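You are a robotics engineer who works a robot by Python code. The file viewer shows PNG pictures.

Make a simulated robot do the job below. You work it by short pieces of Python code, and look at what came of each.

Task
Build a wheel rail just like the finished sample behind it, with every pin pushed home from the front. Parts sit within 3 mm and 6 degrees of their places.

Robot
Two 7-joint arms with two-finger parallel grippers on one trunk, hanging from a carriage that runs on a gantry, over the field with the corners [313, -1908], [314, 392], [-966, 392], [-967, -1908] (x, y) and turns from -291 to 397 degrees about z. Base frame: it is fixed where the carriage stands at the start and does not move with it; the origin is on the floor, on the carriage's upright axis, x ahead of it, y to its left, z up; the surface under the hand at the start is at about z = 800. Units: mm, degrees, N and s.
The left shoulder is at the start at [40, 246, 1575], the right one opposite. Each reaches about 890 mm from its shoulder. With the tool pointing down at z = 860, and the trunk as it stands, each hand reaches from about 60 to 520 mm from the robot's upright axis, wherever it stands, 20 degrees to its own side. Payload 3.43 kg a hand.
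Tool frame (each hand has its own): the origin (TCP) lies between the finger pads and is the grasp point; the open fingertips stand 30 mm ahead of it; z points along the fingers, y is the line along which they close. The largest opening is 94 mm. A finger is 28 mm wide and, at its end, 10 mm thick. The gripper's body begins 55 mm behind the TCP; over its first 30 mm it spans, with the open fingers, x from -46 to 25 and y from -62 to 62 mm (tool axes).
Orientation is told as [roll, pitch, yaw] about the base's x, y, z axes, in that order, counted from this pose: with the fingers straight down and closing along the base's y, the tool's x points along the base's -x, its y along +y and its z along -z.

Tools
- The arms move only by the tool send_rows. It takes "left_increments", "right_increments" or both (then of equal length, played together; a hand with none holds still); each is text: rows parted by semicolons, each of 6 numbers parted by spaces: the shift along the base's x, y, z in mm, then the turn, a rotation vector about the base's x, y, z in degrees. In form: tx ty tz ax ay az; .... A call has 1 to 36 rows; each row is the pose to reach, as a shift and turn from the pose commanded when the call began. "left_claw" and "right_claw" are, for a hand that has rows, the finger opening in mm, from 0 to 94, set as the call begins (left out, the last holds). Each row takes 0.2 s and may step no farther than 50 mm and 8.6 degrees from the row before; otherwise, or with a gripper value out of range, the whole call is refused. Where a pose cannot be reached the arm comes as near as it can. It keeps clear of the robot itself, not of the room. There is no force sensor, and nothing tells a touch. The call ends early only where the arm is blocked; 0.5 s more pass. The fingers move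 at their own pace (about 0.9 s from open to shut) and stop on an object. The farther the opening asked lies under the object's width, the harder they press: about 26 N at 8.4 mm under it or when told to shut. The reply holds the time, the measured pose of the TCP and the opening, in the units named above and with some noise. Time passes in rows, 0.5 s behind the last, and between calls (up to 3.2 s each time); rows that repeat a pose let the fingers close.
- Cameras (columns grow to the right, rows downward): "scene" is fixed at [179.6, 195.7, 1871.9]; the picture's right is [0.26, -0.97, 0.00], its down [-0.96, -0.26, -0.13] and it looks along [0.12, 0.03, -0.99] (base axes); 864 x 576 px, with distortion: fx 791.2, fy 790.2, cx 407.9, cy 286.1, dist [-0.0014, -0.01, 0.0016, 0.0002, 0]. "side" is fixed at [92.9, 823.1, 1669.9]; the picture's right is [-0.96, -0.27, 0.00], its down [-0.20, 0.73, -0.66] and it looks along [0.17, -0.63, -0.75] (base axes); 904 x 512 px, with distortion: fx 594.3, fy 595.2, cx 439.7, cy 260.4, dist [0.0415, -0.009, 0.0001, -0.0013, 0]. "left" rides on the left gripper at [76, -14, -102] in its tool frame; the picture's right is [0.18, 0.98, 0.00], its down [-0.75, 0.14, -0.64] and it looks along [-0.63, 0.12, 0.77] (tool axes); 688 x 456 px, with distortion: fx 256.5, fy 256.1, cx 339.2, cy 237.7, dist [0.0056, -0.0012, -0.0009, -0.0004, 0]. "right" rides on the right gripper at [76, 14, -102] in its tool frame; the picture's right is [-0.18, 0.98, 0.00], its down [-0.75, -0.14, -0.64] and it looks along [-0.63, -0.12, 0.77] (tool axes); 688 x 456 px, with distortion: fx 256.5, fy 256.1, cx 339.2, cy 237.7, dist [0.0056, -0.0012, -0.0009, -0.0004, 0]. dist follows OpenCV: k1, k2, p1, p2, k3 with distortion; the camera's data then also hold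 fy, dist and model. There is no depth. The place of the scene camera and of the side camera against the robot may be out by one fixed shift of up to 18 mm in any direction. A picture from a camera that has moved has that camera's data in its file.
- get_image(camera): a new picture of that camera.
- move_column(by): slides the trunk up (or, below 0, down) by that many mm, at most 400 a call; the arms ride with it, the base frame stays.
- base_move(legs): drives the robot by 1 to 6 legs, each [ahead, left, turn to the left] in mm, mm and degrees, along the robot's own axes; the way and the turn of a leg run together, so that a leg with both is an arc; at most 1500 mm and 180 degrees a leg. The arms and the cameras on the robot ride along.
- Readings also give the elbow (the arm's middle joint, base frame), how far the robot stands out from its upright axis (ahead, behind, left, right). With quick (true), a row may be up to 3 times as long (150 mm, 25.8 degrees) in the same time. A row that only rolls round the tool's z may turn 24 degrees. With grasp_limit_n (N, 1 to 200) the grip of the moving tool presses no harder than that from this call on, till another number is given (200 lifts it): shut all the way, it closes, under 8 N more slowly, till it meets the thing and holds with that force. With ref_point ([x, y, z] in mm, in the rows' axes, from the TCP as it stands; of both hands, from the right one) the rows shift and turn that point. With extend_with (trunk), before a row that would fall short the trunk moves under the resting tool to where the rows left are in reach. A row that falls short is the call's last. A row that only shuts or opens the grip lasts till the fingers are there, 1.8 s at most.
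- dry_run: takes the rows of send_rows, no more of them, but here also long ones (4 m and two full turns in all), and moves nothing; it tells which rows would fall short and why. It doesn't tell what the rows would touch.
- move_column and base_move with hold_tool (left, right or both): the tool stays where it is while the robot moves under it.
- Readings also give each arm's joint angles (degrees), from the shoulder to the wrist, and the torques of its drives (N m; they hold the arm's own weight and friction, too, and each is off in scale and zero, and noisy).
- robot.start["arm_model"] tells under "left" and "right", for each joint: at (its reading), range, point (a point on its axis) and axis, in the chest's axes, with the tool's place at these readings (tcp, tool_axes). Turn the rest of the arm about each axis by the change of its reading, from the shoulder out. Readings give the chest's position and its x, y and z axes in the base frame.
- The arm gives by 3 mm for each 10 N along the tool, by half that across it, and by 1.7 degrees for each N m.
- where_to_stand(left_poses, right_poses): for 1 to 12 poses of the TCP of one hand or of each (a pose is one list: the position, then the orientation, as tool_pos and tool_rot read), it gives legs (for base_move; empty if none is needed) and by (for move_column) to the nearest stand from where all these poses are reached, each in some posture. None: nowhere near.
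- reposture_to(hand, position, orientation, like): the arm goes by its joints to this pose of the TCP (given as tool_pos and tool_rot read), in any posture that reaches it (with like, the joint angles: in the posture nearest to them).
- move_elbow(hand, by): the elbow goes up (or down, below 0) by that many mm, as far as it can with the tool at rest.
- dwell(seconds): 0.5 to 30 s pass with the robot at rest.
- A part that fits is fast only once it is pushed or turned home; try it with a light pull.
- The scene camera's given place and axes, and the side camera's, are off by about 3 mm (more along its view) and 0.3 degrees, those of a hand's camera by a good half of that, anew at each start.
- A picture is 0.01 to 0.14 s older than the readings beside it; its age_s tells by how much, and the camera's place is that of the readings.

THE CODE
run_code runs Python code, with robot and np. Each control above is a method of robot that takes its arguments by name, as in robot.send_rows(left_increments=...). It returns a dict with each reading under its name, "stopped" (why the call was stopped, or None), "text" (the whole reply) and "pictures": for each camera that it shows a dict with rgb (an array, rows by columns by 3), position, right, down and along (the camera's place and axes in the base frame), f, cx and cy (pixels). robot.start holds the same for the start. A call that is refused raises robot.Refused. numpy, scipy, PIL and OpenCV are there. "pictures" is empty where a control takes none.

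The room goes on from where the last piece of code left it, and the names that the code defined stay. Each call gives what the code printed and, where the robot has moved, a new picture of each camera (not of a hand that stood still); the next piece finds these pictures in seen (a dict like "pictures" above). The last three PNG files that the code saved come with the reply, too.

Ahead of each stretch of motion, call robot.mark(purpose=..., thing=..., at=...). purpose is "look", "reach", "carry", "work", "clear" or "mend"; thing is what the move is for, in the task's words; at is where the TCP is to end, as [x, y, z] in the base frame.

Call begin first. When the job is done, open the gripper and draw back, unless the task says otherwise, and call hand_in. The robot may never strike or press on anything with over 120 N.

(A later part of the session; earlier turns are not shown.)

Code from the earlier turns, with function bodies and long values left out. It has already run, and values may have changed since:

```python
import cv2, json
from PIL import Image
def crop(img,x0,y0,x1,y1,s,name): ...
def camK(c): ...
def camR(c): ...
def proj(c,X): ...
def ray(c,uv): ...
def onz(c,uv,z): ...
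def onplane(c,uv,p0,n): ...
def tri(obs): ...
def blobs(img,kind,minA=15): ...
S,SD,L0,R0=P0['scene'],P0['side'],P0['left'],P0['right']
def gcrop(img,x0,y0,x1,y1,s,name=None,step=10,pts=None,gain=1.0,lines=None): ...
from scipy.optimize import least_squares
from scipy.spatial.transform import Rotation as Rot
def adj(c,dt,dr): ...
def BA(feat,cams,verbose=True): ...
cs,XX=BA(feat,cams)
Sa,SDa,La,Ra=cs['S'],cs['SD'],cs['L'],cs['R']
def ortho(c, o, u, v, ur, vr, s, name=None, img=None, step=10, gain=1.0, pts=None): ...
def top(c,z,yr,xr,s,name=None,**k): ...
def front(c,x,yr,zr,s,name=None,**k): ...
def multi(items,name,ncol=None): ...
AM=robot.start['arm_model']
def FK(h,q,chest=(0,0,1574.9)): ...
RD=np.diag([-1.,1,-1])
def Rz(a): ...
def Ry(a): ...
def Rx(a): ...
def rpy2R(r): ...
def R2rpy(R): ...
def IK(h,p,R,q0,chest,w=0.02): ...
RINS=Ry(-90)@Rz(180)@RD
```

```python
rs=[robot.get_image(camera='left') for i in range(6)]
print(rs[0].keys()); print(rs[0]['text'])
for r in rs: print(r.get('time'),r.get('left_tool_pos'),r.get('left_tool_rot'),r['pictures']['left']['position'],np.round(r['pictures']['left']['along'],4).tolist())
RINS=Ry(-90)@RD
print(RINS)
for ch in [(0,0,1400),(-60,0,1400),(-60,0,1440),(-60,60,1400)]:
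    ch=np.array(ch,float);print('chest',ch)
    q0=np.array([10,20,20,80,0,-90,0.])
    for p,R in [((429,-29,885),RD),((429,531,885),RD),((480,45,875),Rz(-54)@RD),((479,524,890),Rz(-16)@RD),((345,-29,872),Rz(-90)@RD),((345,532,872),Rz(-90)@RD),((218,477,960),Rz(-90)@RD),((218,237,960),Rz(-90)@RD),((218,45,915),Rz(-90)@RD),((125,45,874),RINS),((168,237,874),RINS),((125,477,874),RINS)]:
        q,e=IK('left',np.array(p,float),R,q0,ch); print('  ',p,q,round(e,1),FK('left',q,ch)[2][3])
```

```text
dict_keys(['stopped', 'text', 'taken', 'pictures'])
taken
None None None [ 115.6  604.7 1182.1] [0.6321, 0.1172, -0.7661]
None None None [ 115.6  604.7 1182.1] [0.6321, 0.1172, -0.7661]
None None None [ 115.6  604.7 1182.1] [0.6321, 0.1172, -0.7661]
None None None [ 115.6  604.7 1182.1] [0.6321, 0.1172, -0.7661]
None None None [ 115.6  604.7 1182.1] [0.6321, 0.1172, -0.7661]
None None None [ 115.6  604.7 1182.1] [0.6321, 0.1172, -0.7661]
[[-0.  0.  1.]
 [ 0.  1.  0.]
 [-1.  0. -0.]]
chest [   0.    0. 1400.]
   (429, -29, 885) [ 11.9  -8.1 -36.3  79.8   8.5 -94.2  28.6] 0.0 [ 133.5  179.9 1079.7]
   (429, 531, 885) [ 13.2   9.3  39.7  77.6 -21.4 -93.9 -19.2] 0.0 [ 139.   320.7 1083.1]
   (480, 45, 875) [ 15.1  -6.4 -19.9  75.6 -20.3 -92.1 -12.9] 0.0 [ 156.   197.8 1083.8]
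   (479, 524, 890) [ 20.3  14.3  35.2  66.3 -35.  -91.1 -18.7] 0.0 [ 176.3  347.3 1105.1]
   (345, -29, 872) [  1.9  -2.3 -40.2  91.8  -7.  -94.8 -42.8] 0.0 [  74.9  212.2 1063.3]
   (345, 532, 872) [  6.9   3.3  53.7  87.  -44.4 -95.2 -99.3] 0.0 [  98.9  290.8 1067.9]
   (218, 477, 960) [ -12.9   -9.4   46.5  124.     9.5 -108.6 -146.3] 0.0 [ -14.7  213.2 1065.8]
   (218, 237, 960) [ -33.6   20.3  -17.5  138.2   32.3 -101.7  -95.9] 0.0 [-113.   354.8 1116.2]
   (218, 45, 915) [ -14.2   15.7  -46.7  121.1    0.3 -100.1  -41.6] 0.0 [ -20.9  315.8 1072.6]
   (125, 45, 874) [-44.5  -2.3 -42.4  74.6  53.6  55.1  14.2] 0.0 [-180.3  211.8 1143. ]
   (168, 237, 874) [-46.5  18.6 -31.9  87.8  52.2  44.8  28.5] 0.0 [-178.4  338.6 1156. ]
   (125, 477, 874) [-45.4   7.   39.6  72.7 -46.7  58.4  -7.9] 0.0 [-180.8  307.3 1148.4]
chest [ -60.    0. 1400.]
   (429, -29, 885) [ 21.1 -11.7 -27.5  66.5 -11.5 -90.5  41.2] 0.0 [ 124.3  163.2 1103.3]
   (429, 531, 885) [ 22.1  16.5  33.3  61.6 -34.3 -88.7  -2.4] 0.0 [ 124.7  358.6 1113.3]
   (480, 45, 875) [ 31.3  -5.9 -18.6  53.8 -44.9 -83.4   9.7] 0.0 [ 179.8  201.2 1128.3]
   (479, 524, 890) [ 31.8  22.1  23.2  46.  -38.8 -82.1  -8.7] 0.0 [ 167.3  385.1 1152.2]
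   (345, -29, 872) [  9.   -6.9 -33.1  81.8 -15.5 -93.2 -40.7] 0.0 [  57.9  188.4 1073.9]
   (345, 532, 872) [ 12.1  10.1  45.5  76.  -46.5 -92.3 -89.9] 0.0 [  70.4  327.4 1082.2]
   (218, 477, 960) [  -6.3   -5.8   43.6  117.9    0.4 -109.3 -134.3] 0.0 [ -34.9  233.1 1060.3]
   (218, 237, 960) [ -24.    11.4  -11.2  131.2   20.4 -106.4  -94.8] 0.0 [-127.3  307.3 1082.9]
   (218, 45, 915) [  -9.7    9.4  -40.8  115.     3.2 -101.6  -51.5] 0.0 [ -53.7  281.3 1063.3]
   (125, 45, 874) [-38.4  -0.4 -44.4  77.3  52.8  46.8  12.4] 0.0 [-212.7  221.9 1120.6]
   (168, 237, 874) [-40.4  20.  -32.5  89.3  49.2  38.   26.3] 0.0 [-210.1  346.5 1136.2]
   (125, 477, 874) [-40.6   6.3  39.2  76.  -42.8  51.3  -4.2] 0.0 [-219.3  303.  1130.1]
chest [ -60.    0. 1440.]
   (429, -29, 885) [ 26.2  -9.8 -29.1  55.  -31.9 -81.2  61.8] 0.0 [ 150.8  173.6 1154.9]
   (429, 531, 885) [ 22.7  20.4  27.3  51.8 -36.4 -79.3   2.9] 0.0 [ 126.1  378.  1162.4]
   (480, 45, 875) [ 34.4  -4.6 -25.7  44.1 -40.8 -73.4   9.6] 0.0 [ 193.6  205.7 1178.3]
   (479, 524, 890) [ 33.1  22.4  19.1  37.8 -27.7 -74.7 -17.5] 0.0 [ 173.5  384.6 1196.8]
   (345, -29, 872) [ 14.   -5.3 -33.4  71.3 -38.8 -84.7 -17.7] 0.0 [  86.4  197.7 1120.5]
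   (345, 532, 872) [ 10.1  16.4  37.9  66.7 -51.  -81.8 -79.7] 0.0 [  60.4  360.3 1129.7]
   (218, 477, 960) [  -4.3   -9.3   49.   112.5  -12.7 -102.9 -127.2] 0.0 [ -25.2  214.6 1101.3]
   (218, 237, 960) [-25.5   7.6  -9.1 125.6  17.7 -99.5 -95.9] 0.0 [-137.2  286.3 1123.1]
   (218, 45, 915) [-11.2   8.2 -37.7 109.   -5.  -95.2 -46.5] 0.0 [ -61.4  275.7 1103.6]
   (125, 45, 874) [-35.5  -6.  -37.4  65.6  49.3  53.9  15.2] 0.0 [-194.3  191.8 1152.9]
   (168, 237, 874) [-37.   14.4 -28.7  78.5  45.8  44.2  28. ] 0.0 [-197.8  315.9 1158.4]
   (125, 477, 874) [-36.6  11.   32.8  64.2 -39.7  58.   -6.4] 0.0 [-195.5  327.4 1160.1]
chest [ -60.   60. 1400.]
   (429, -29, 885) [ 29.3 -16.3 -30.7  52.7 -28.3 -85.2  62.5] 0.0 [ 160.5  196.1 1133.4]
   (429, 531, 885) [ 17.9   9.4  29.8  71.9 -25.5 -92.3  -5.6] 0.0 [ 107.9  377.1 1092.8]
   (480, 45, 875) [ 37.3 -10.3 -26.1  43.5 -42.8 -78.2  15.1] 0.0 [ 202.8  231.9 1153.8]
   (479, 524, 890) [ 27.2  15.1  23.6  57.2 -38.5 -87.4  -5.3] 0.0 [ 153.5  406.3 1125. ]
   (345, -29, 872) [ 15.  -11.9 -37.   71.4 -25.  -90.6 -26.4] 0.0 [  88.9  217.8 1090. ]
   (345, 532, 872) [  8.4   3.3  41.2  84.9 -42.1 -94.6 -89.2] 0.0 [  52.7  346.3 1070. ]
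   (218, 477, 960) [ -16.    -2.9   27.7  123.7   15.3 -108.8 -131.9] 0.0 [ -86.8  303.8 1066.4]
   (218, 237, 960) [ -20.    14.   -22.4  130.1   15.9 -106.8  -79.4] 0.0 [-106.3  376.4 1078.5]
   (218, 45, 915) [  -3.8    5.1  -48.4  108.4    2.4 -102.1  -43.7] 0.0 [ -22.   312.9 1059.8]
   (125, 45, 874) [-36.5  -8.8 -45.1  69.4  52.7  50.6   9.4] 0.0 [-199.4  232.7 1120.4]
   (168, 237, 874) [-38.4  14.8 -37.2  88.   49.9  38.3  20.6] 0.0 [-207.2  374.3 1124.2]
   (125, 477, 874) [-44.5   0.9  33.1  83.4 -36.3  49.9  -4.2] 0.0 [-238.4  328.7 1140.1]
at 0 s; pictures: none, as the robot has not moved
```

```python
CMD={'left':[np.array([191.5,617.4,1078.5]),RD.copy()],'right':[np.array([463.3,-8.2,1146.9]),RD.copy()]}
LOG=[]
WR=45/8.0
def plan(h,wps,acc=16.,start=None):
    # wps: list of (pos, R or None, blend radius, speed limit of the leg that ends here [mm/row])
    p0,R0=start or CMD[h]; V=[np.zeros(6)]; rad=[0]; lim=[]
    Rl=R0
    for p,R,b,v in wps:
        Rl=Rl if R is None else R
        V.append(np.r_[np.array(p,float)-p0,np.degrees(Rot.from_matrix(Rl@R0.T).as_rotvec())]); rad.append(b); lim.append(v)
    nrm=lambda d:max(np.linalg.norm(d[:3]),np.linalg.norm(d[3:])*WR)
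    pts=[V[0]];vl=[lim[0]];cur=V[0]
    def line(a,b,v):
        n=max(2,int(nrm(b-a)/0.5))
        for t in np.linspace(0,1,n+1)[1:]: pts.append(a+(b-a)*t); vl.append(v)
    for i in range(1,len(V)):
        if i<len(V)-1 and rad[i]>0:
            la,lb=nrm(V[i]-cur),nrm(V[i+1]-V[i])
            r=rad[i]
            a=V[i]+(cur-V[i])*min(1,r/max(la,1e-6)); b=V[i]+(V[i+1]-V[i])*min(.5,r/max(lb,1e-6))
            line(cur,a,lim[i-1])
            n=max(4,int(2*r/0.5)); vb=min(max(lim[i-1],lim[i]),max(6,np.sqrt(acc*r*1.2)))
            for t in np.linspace(0,1,n+1)[1:]:
                pts.append((1-t)**2*a+2*t*(1-t)*V[i]+t*t*b); vl.append(min(vb,lim[i-1]*(1-t)+lim[i]*t))
            cur=b
        else:
            line(cur,V[i],lim[i-1]); cur=V[i]
    pts=np.array(pts); vl=np.array(vl,float)
    ds=np.array([max(nrm(d),1e-6) for d in np.diff(pts,axis=0)])
    v=vl.copy(); v[0]=min(v[0],2.); v[-1]=min(v[-1],1.5)
    for i in range(1,len(v)): v[i]=min(v[i],np.sqrt(v[i-1]**2+2*acc*ds[i-1]))
    for i in range(len(v)-2,-1,-1): v[i]=min(v[i],np.sqrt(v[i+1]**2+2*acc*ds[i]))
    T=np.r_[0,np.cumsum(2*ds/(v[1:]+v[:-1]))]
    n=max(1,int(np.ceil(T[-1])))
    tt=np.linspace(0,T[-1],n+1)[1:]
    return np.array([np.interp(tt,T,pts[:,k]) for k in range(6)]).T
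def txt(rows): return '; '.join(' '.join('%.2f'%x for x in r) for r in rows)
def commit(h,row):
    row=np.round(row,2)
    CMD[h]=[CMD[h][0]+row[:3],Rot.from_rotvec(np.radians(row[3:])).as_matrix()@CMD[h][1]]
def report(r,h='left'):
    global LAST
    LAST=r
    p=np.array(r[h+'_tool_pos']);R=rpy2R(r[h+'_tool_rot'])
    LOG.append((r,CMD[h][0].copy(),CMD[h][1].copy()))
    print('t',r['time'],'stopped',r['stopped'],'pos',p,'err',p-CMD[h][0],'roterr',np.round(np.degrees(Rot.from_matrix(R@CMD[h][1].T).as_rotvec()),2).tolist(),'w',r[h+'_width'],'q',r[h+'_joint angles'],'chest',r['chest position'])
def go(wps,claw=None,pre=0,h='left',acc=16.,**kw):
    rows=plan(h,wps,acc)
    if pre: rows=np.vstack([np.zeros((pre,6)),rows])
    a={h+'_increments':txt(rows)}
    if claw is not None:a[h+'_claw']=claw
    r=robot.send_rows(**a,**kw); commit(h,rows[-1]); print(len(rows),'rows',end=' '); report(r,h)
    if r['stopped']: print(r['text']); raise RuntimeError('stopped')
    return r
def grip(w,h='left',**kw):
    r=robot.send_rows(**{h+'_increments':'0 0 0 0 0 0',h+'_claw':w},**kw); report(r,h); return r
RP=Rz(-90)@RD
rl=plan('left',[((345,532,1060),RP,0,45)])
rr=plan('right',[((320,-280,1150),None,0,32)])
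n=max(len(rl),len(rr)); print(len(rl),len(rr))
pad=lambda r,n:np.vstack([r,np.repeat(r[-1:],n-len(r),0)])
rl,rr=pad(rl,n),pad(rr,n)
d=robot.dry_run(left_increments=txt(rl),right_increments=txt(rr)); print(d['text'])
```

```text
14 12
right hand would fall short: row 5, 7, 8, 9, 10, 11, 12, 13, 14 (row 5: the arm would meet the robot's body; short by 20.0 mm and 0.0 degrees; another posture of the arm reaches the last pose; with extend_with the robot looks for a place from which the rows are in reach)
at 0 s; pictures: scene, side
```

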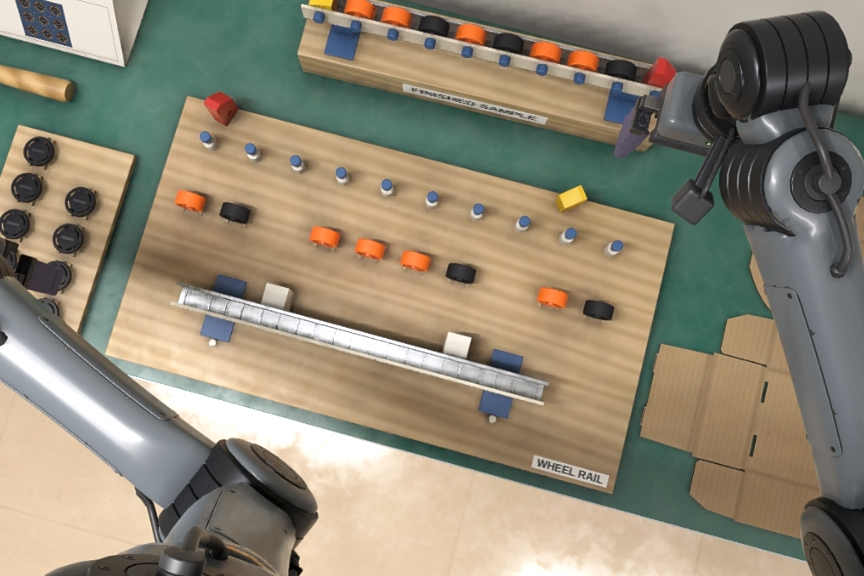

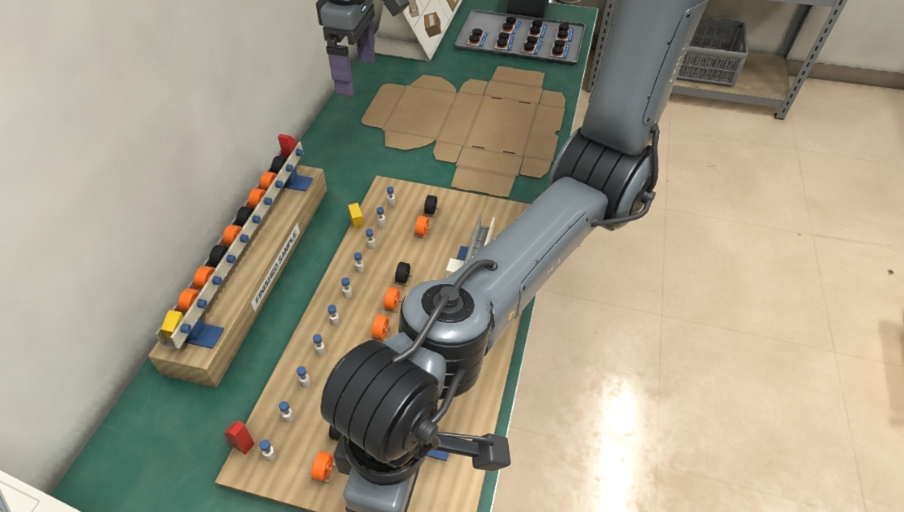

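```python
for tgt in [(440,-290,1146),(420,-290,1100),(380,-290,1080),(350,-300,1060)]:
    rr=plan('right',[(tgt,None,0,28)])
    n=max(len(rl),len(rr))
    d=robot.dry_run(left_increments=txt(pad(rl,n)),right_increments=txt(pad(rr,n))); print(tgt,len(rr),d['text'])
print(d.keys())
```

```text
(440, -290, 1146) 12 right hand would fall short: row 6, 7, 8, 9, 10, 11, 12, 13, 14 (row 6: the arm would meet the robot's body; short by 27.0 mm and 0.0 degrees; another posture of the arm reaches the last pose; with extend_with the robot looks for a place from which the rows are in reach)
(420, -290, 1100) 12 right hand would fall short: row 8, 10, 11, 12, 13, 14 (row 8: the arm would meet the robot's body; short by 26.0 mm and 0.0 degrees; another posture of the arm reaches the last pose; with extend_with the robot looks for a place from which the rows are in reach)
(380, -290, 1080) 13 every row is in reach
(350, -300, 1060) 14 every row is in reach
dict_keys(['stopped', 'text', 'every row is in reach', 'pictures'])
at 0 s; pictures: scene, side
```

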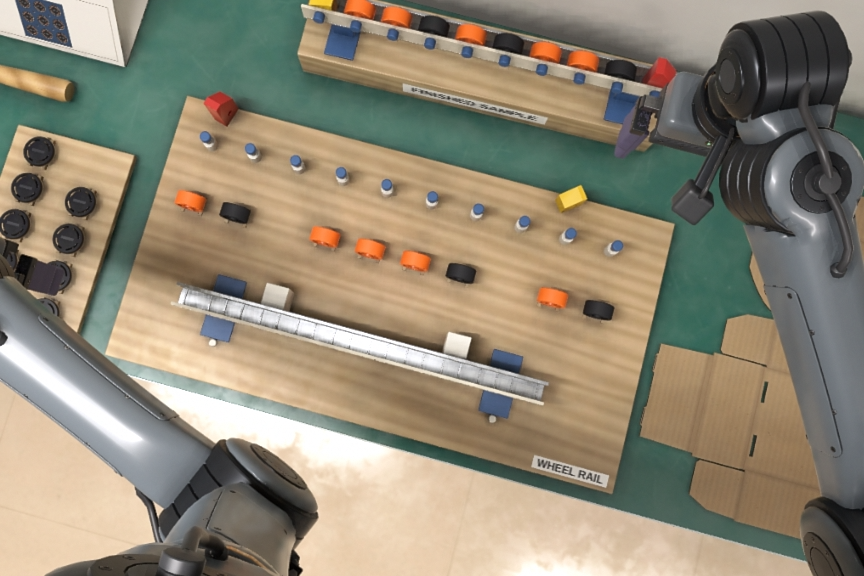

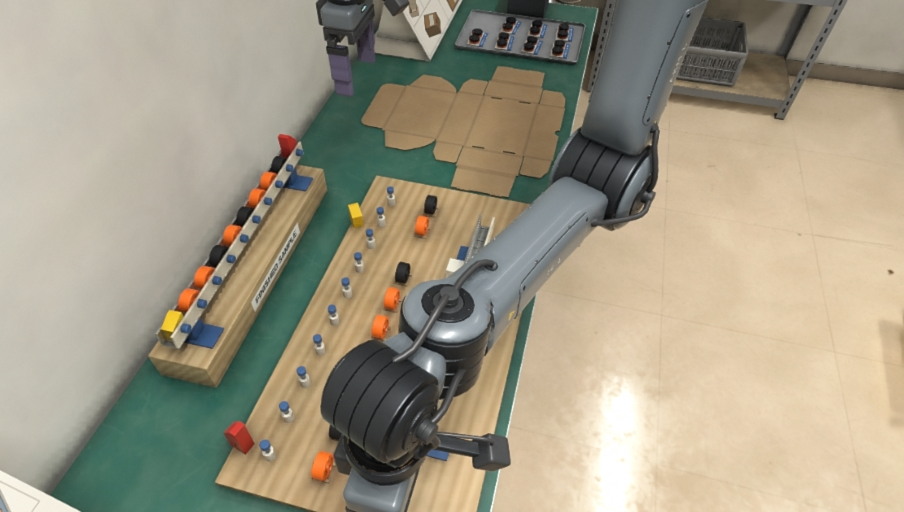

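```python
rr=plan('right',[((380,-290,1080),None,0,28)])
n=max(len(rl),len(rr)); rl,rr=pad(rl,n),pad(rr,n)
robot.mark(purpose='reach',thing='orange wheel',at=[345,532,925])
r=robot.send_rows(left_increments=txt(rl),right_increments=txt(rr),left_claw=40)
commit('left',rl[-1]);commit('right',rr[-1]);report(r);print(r['right_tool_pos'], list(r['pictures']))
V=[]  # left camera views
if r['pictures'].get('left'): V.append(r['pictures']['left'])
else: V.append(robot.get_image(camera='left')['pictures']['left'])
assert not r['stopped']
r=robot.move_column(by=-135)
for h in CMD: CMD[h][0]=CMD[h][0]+[0,0,-135]
report(r); print(r['text'])
Image.fromarray(V[0]['rgb']).save('a.png')
```

```text
t 3.4 stopped None pos [ 344.2  532.9 1059.9] err [-0.8  0.9 -0.1] roterr [-0.1, -0.1, -0.2] w 40.1 q [6.3, 1.7, 51.8, 90.9, -30.9, -97.2, -111.2] chest [1.5, 0.8, 1574.7]
[381.1, -287.6, 1080.6] []
t 5.6 stopped None pos [346.  533.5 925.2] err [1.  1.5 0.2] roterr [-0.0, -0.1, -0.2] w 40.1 q [6.1, 1.8, 51.4, 91.0, -29.7, -97.1, -111.9] chest [0.3, 0.1, 1440.0]
time: 5.6
left_tool_pos: [346.0, 533.5, 925.2]
left_tool_rot: [0.1, 0.0, -90.2]
left_width: 40.1
left_joint angles: [6.1, 1.8, 51.4, 91.0, -29.7, -97.1, -111.9]
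left_joint torques: [8.77, 9.89, -0.75, 8.04, 0.08, 0.1, -0.01]
left_elbow: [99.5, 276.2, 1106.7]
right_tool_pos: [379.1, -289.9, 945.9]
right_tool_rot: [0.0, 0.0, -0.1]
right_width: 94.0
right_joint angles: [-6.6, -6.3, 15.4, 108.3, -22.5, -101.1, 6.0]
right_joint torques: [7.27, 1.11, -1.32, 8.48, 0.24, 0.11, 0.14]
right_elbow: [33.5, -215.6, 1103.1]
trunk travel left (down, up): [-593.0, 188.0]
robot x, y, heading: [3.0, 2.1, -0.0]
stands out: [426.0, 94.0, 637.0, 352.0]
chest position: [0.3, 0.1, 1440.0]
chest axes: [[1.0, 0.0, 0.0], [0.0, 1.0, 0.0], [0.0, 0.0, 1.0]]
at 6 s; pictures: scene, right, left, side, a.png
```

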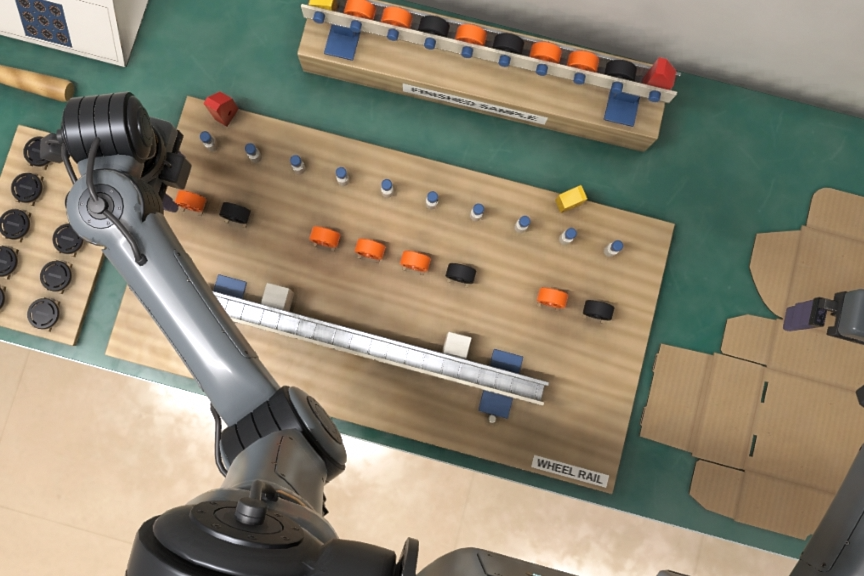

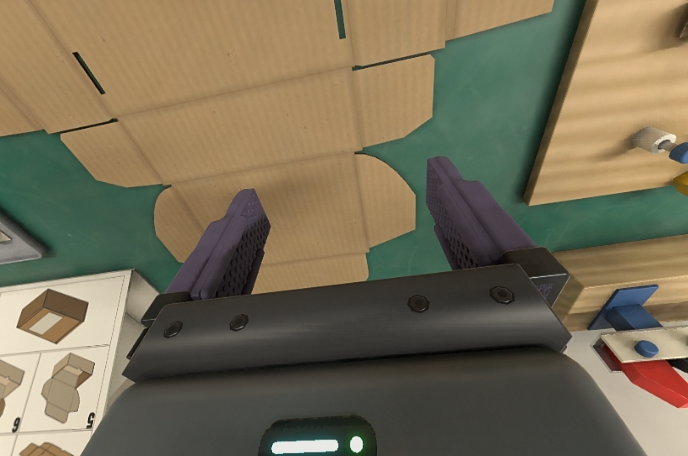

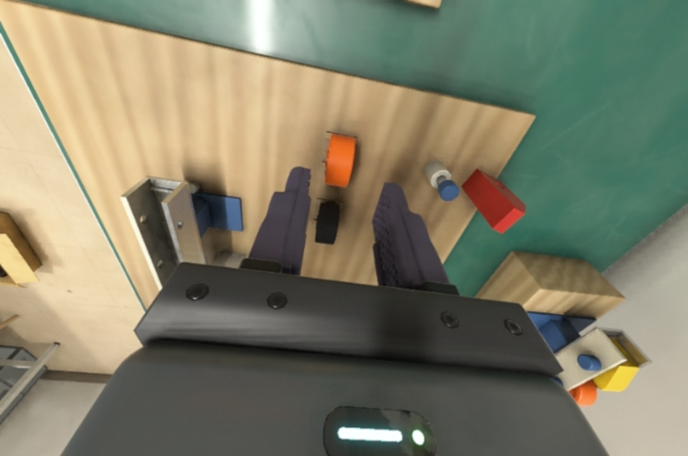

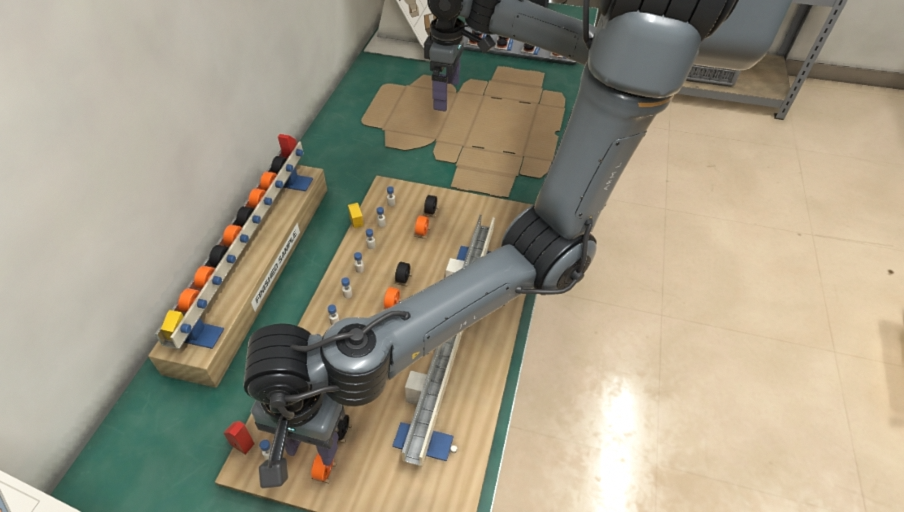

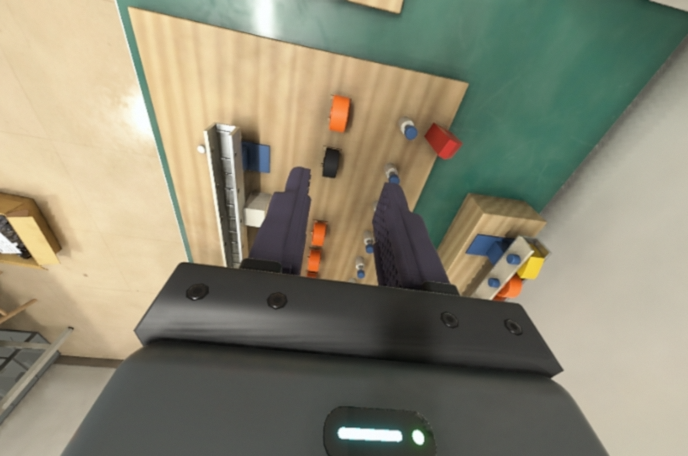

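```python
def mount(c,p,R):
    return R.T@(np.array(c['position'])-p), R.T@camR(c).T
for c,r in [(L0,robot.start),(V[0],LOG[0][0]),(seen['left'],LOG[1][0])]:
    p=np.array(r['left_tool_pos']);R=rpy2R(r['left_tool_rot'])
    m=mount(c,p,R); print(c['position'],m[0],np.round(m[1].T,4).tolist())
def snap(cam='left',n=3):
    cs_=[robot.get_image(camera=cam)['pictures'][cam] for i in range(n)]
    c=dict(cs_[0]); c['rgb']=np.mean([k['rgb'] for k in cs_],0).round().astype(np.uint8); return c
V.append(snap()); print(V[1]['position'])
S1=snap('scene');SD1=snap('side')
gcrop(V[1]['rgb'],110,165,260,300,9,'a.png')
gcrop(V[1]['rgb'],270,120,420,255,9,'b.png')
gcrop(V[1]['rgb'],410,140,540,250,10,'c.png');
```

```text
[ 115.6  604.7 1182.1] [  75.9  -12.3 -102.7] [[0.1857, 0.9826, 0.0], [-0.7527, 0.1423, -0.6428], [-0.6317, 0.1194, 0.7661]]
[ 332.3  609.3 1162.6] [  76.2  -12.  -102.9] [[0.186, 0.9826, -0.001], [-0.7536, 0.142, -0.6416], [-0.6303, 0.1202, 0.7669]]
[ 331.8  608.2 1028.2] [  74.6  -14.3 -103. ] [[0.1857, 0.9827, 0.0001], [-0.7521, 0.1422, -0.6435], [-0.6324, 0.1195, 0.7654]]
[ 331.8  608.2 1028.2]
at 6 s; pictures: a.png, b.png, c.png
```

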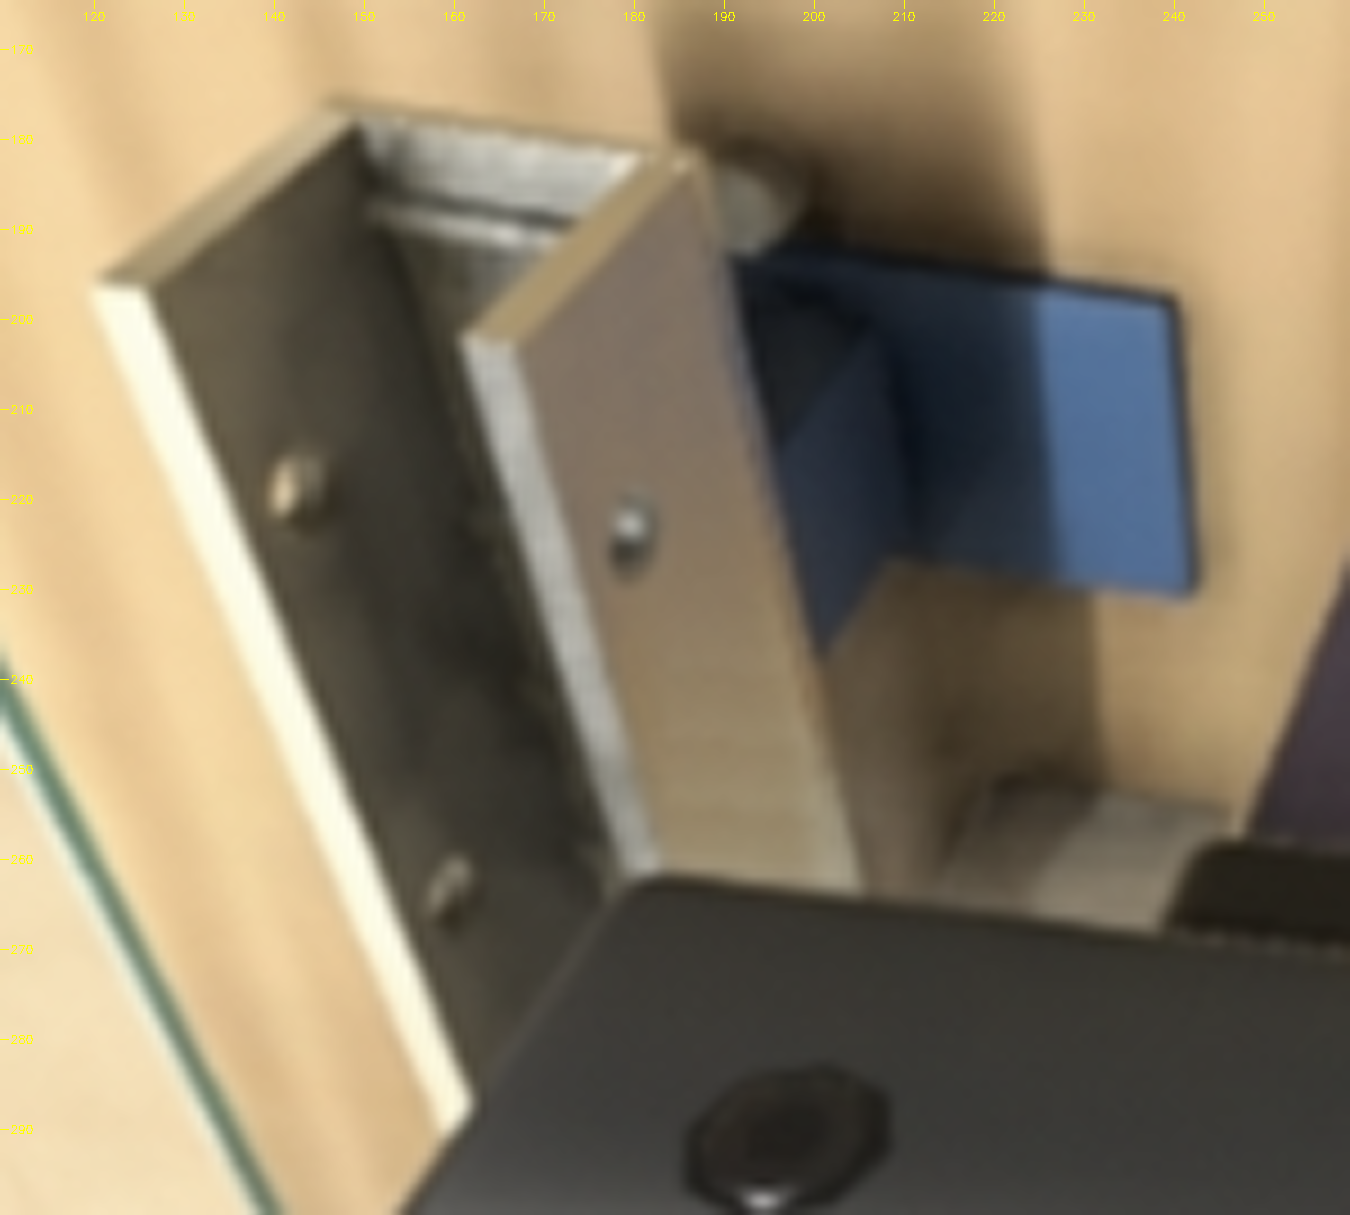

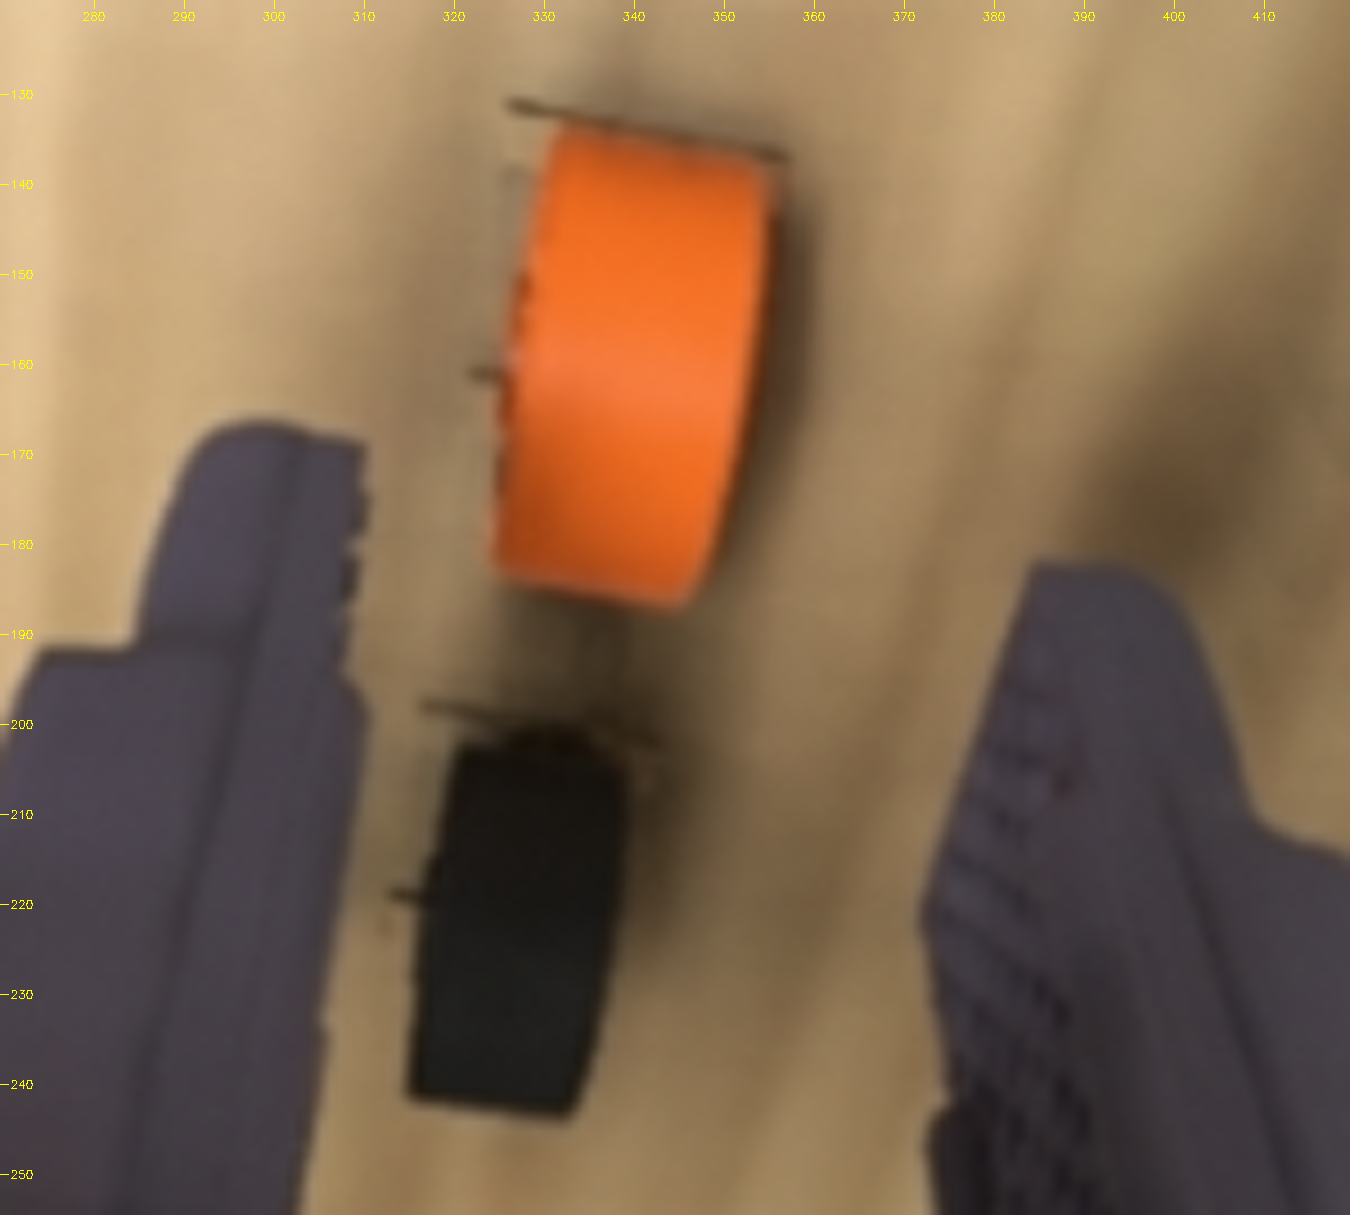

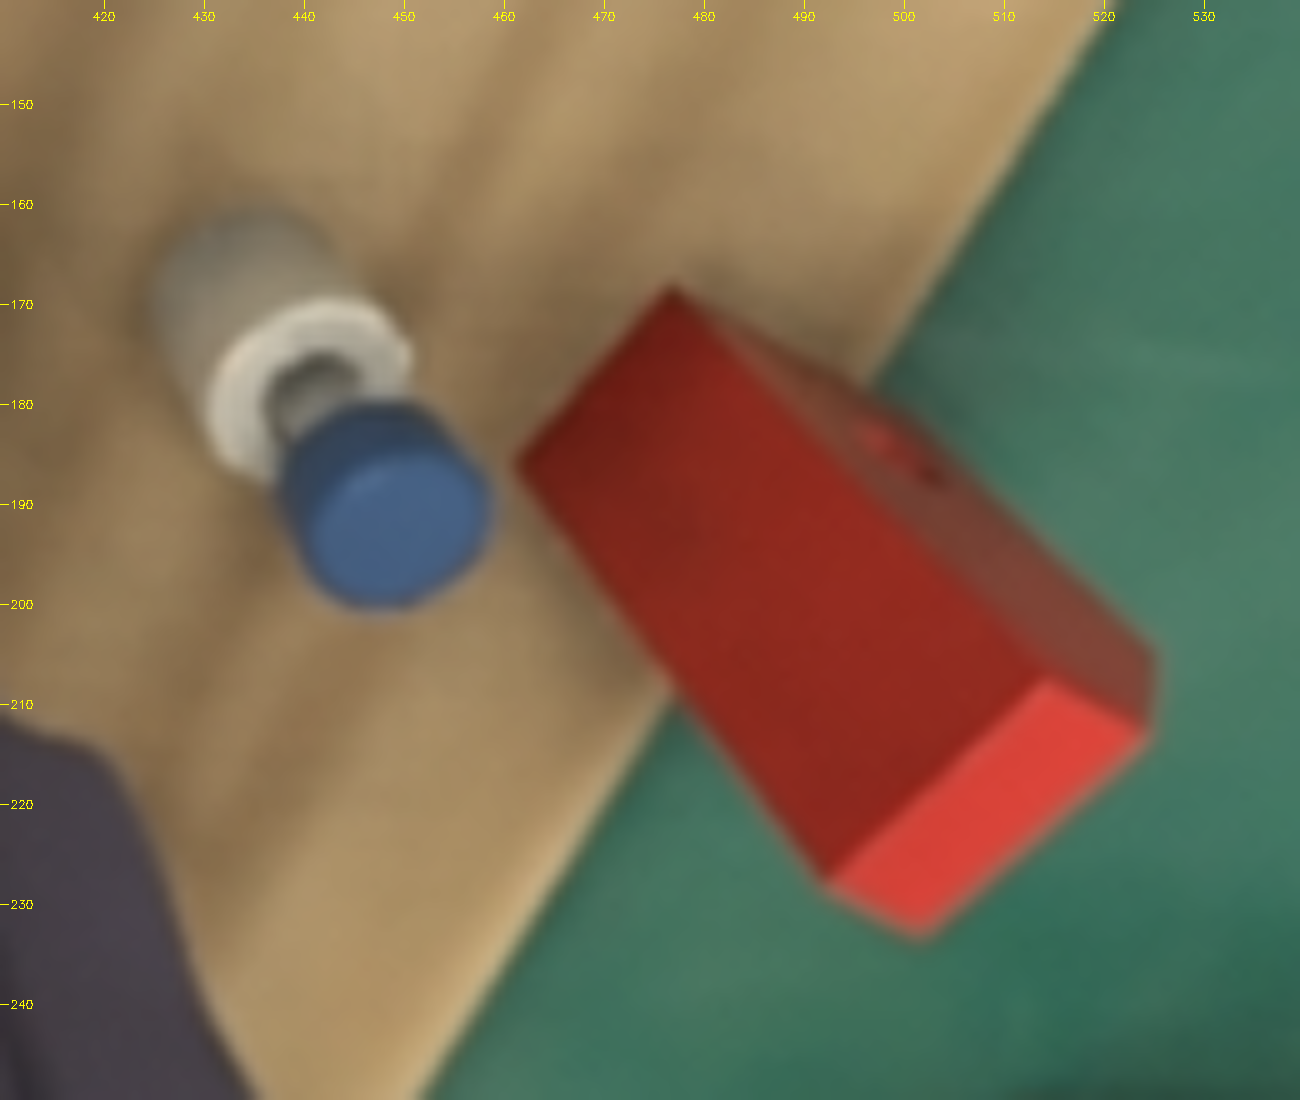

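```python
gcrop(V[0]['rgb'],185,110,285,240,10,'a.png')
multi([gcrop(V[0]['rgb'],390,70,480,190,8),gcrop(V[0]['rgb'],300,85,370,190,8)],'b.png')
multi([gcrop(V[0]['rgb'],115,0,155,30,12),gcrop(V[1]['rgb'],515,100,555,130,12),gcrop(SD1['rgb'],385,405,465,475,9),gcrop(SD1['rgb'],440,205,510,280,9)],'c.png',2)
```

```text
at 6 s; pictures: a.png, b.png, c.png
```

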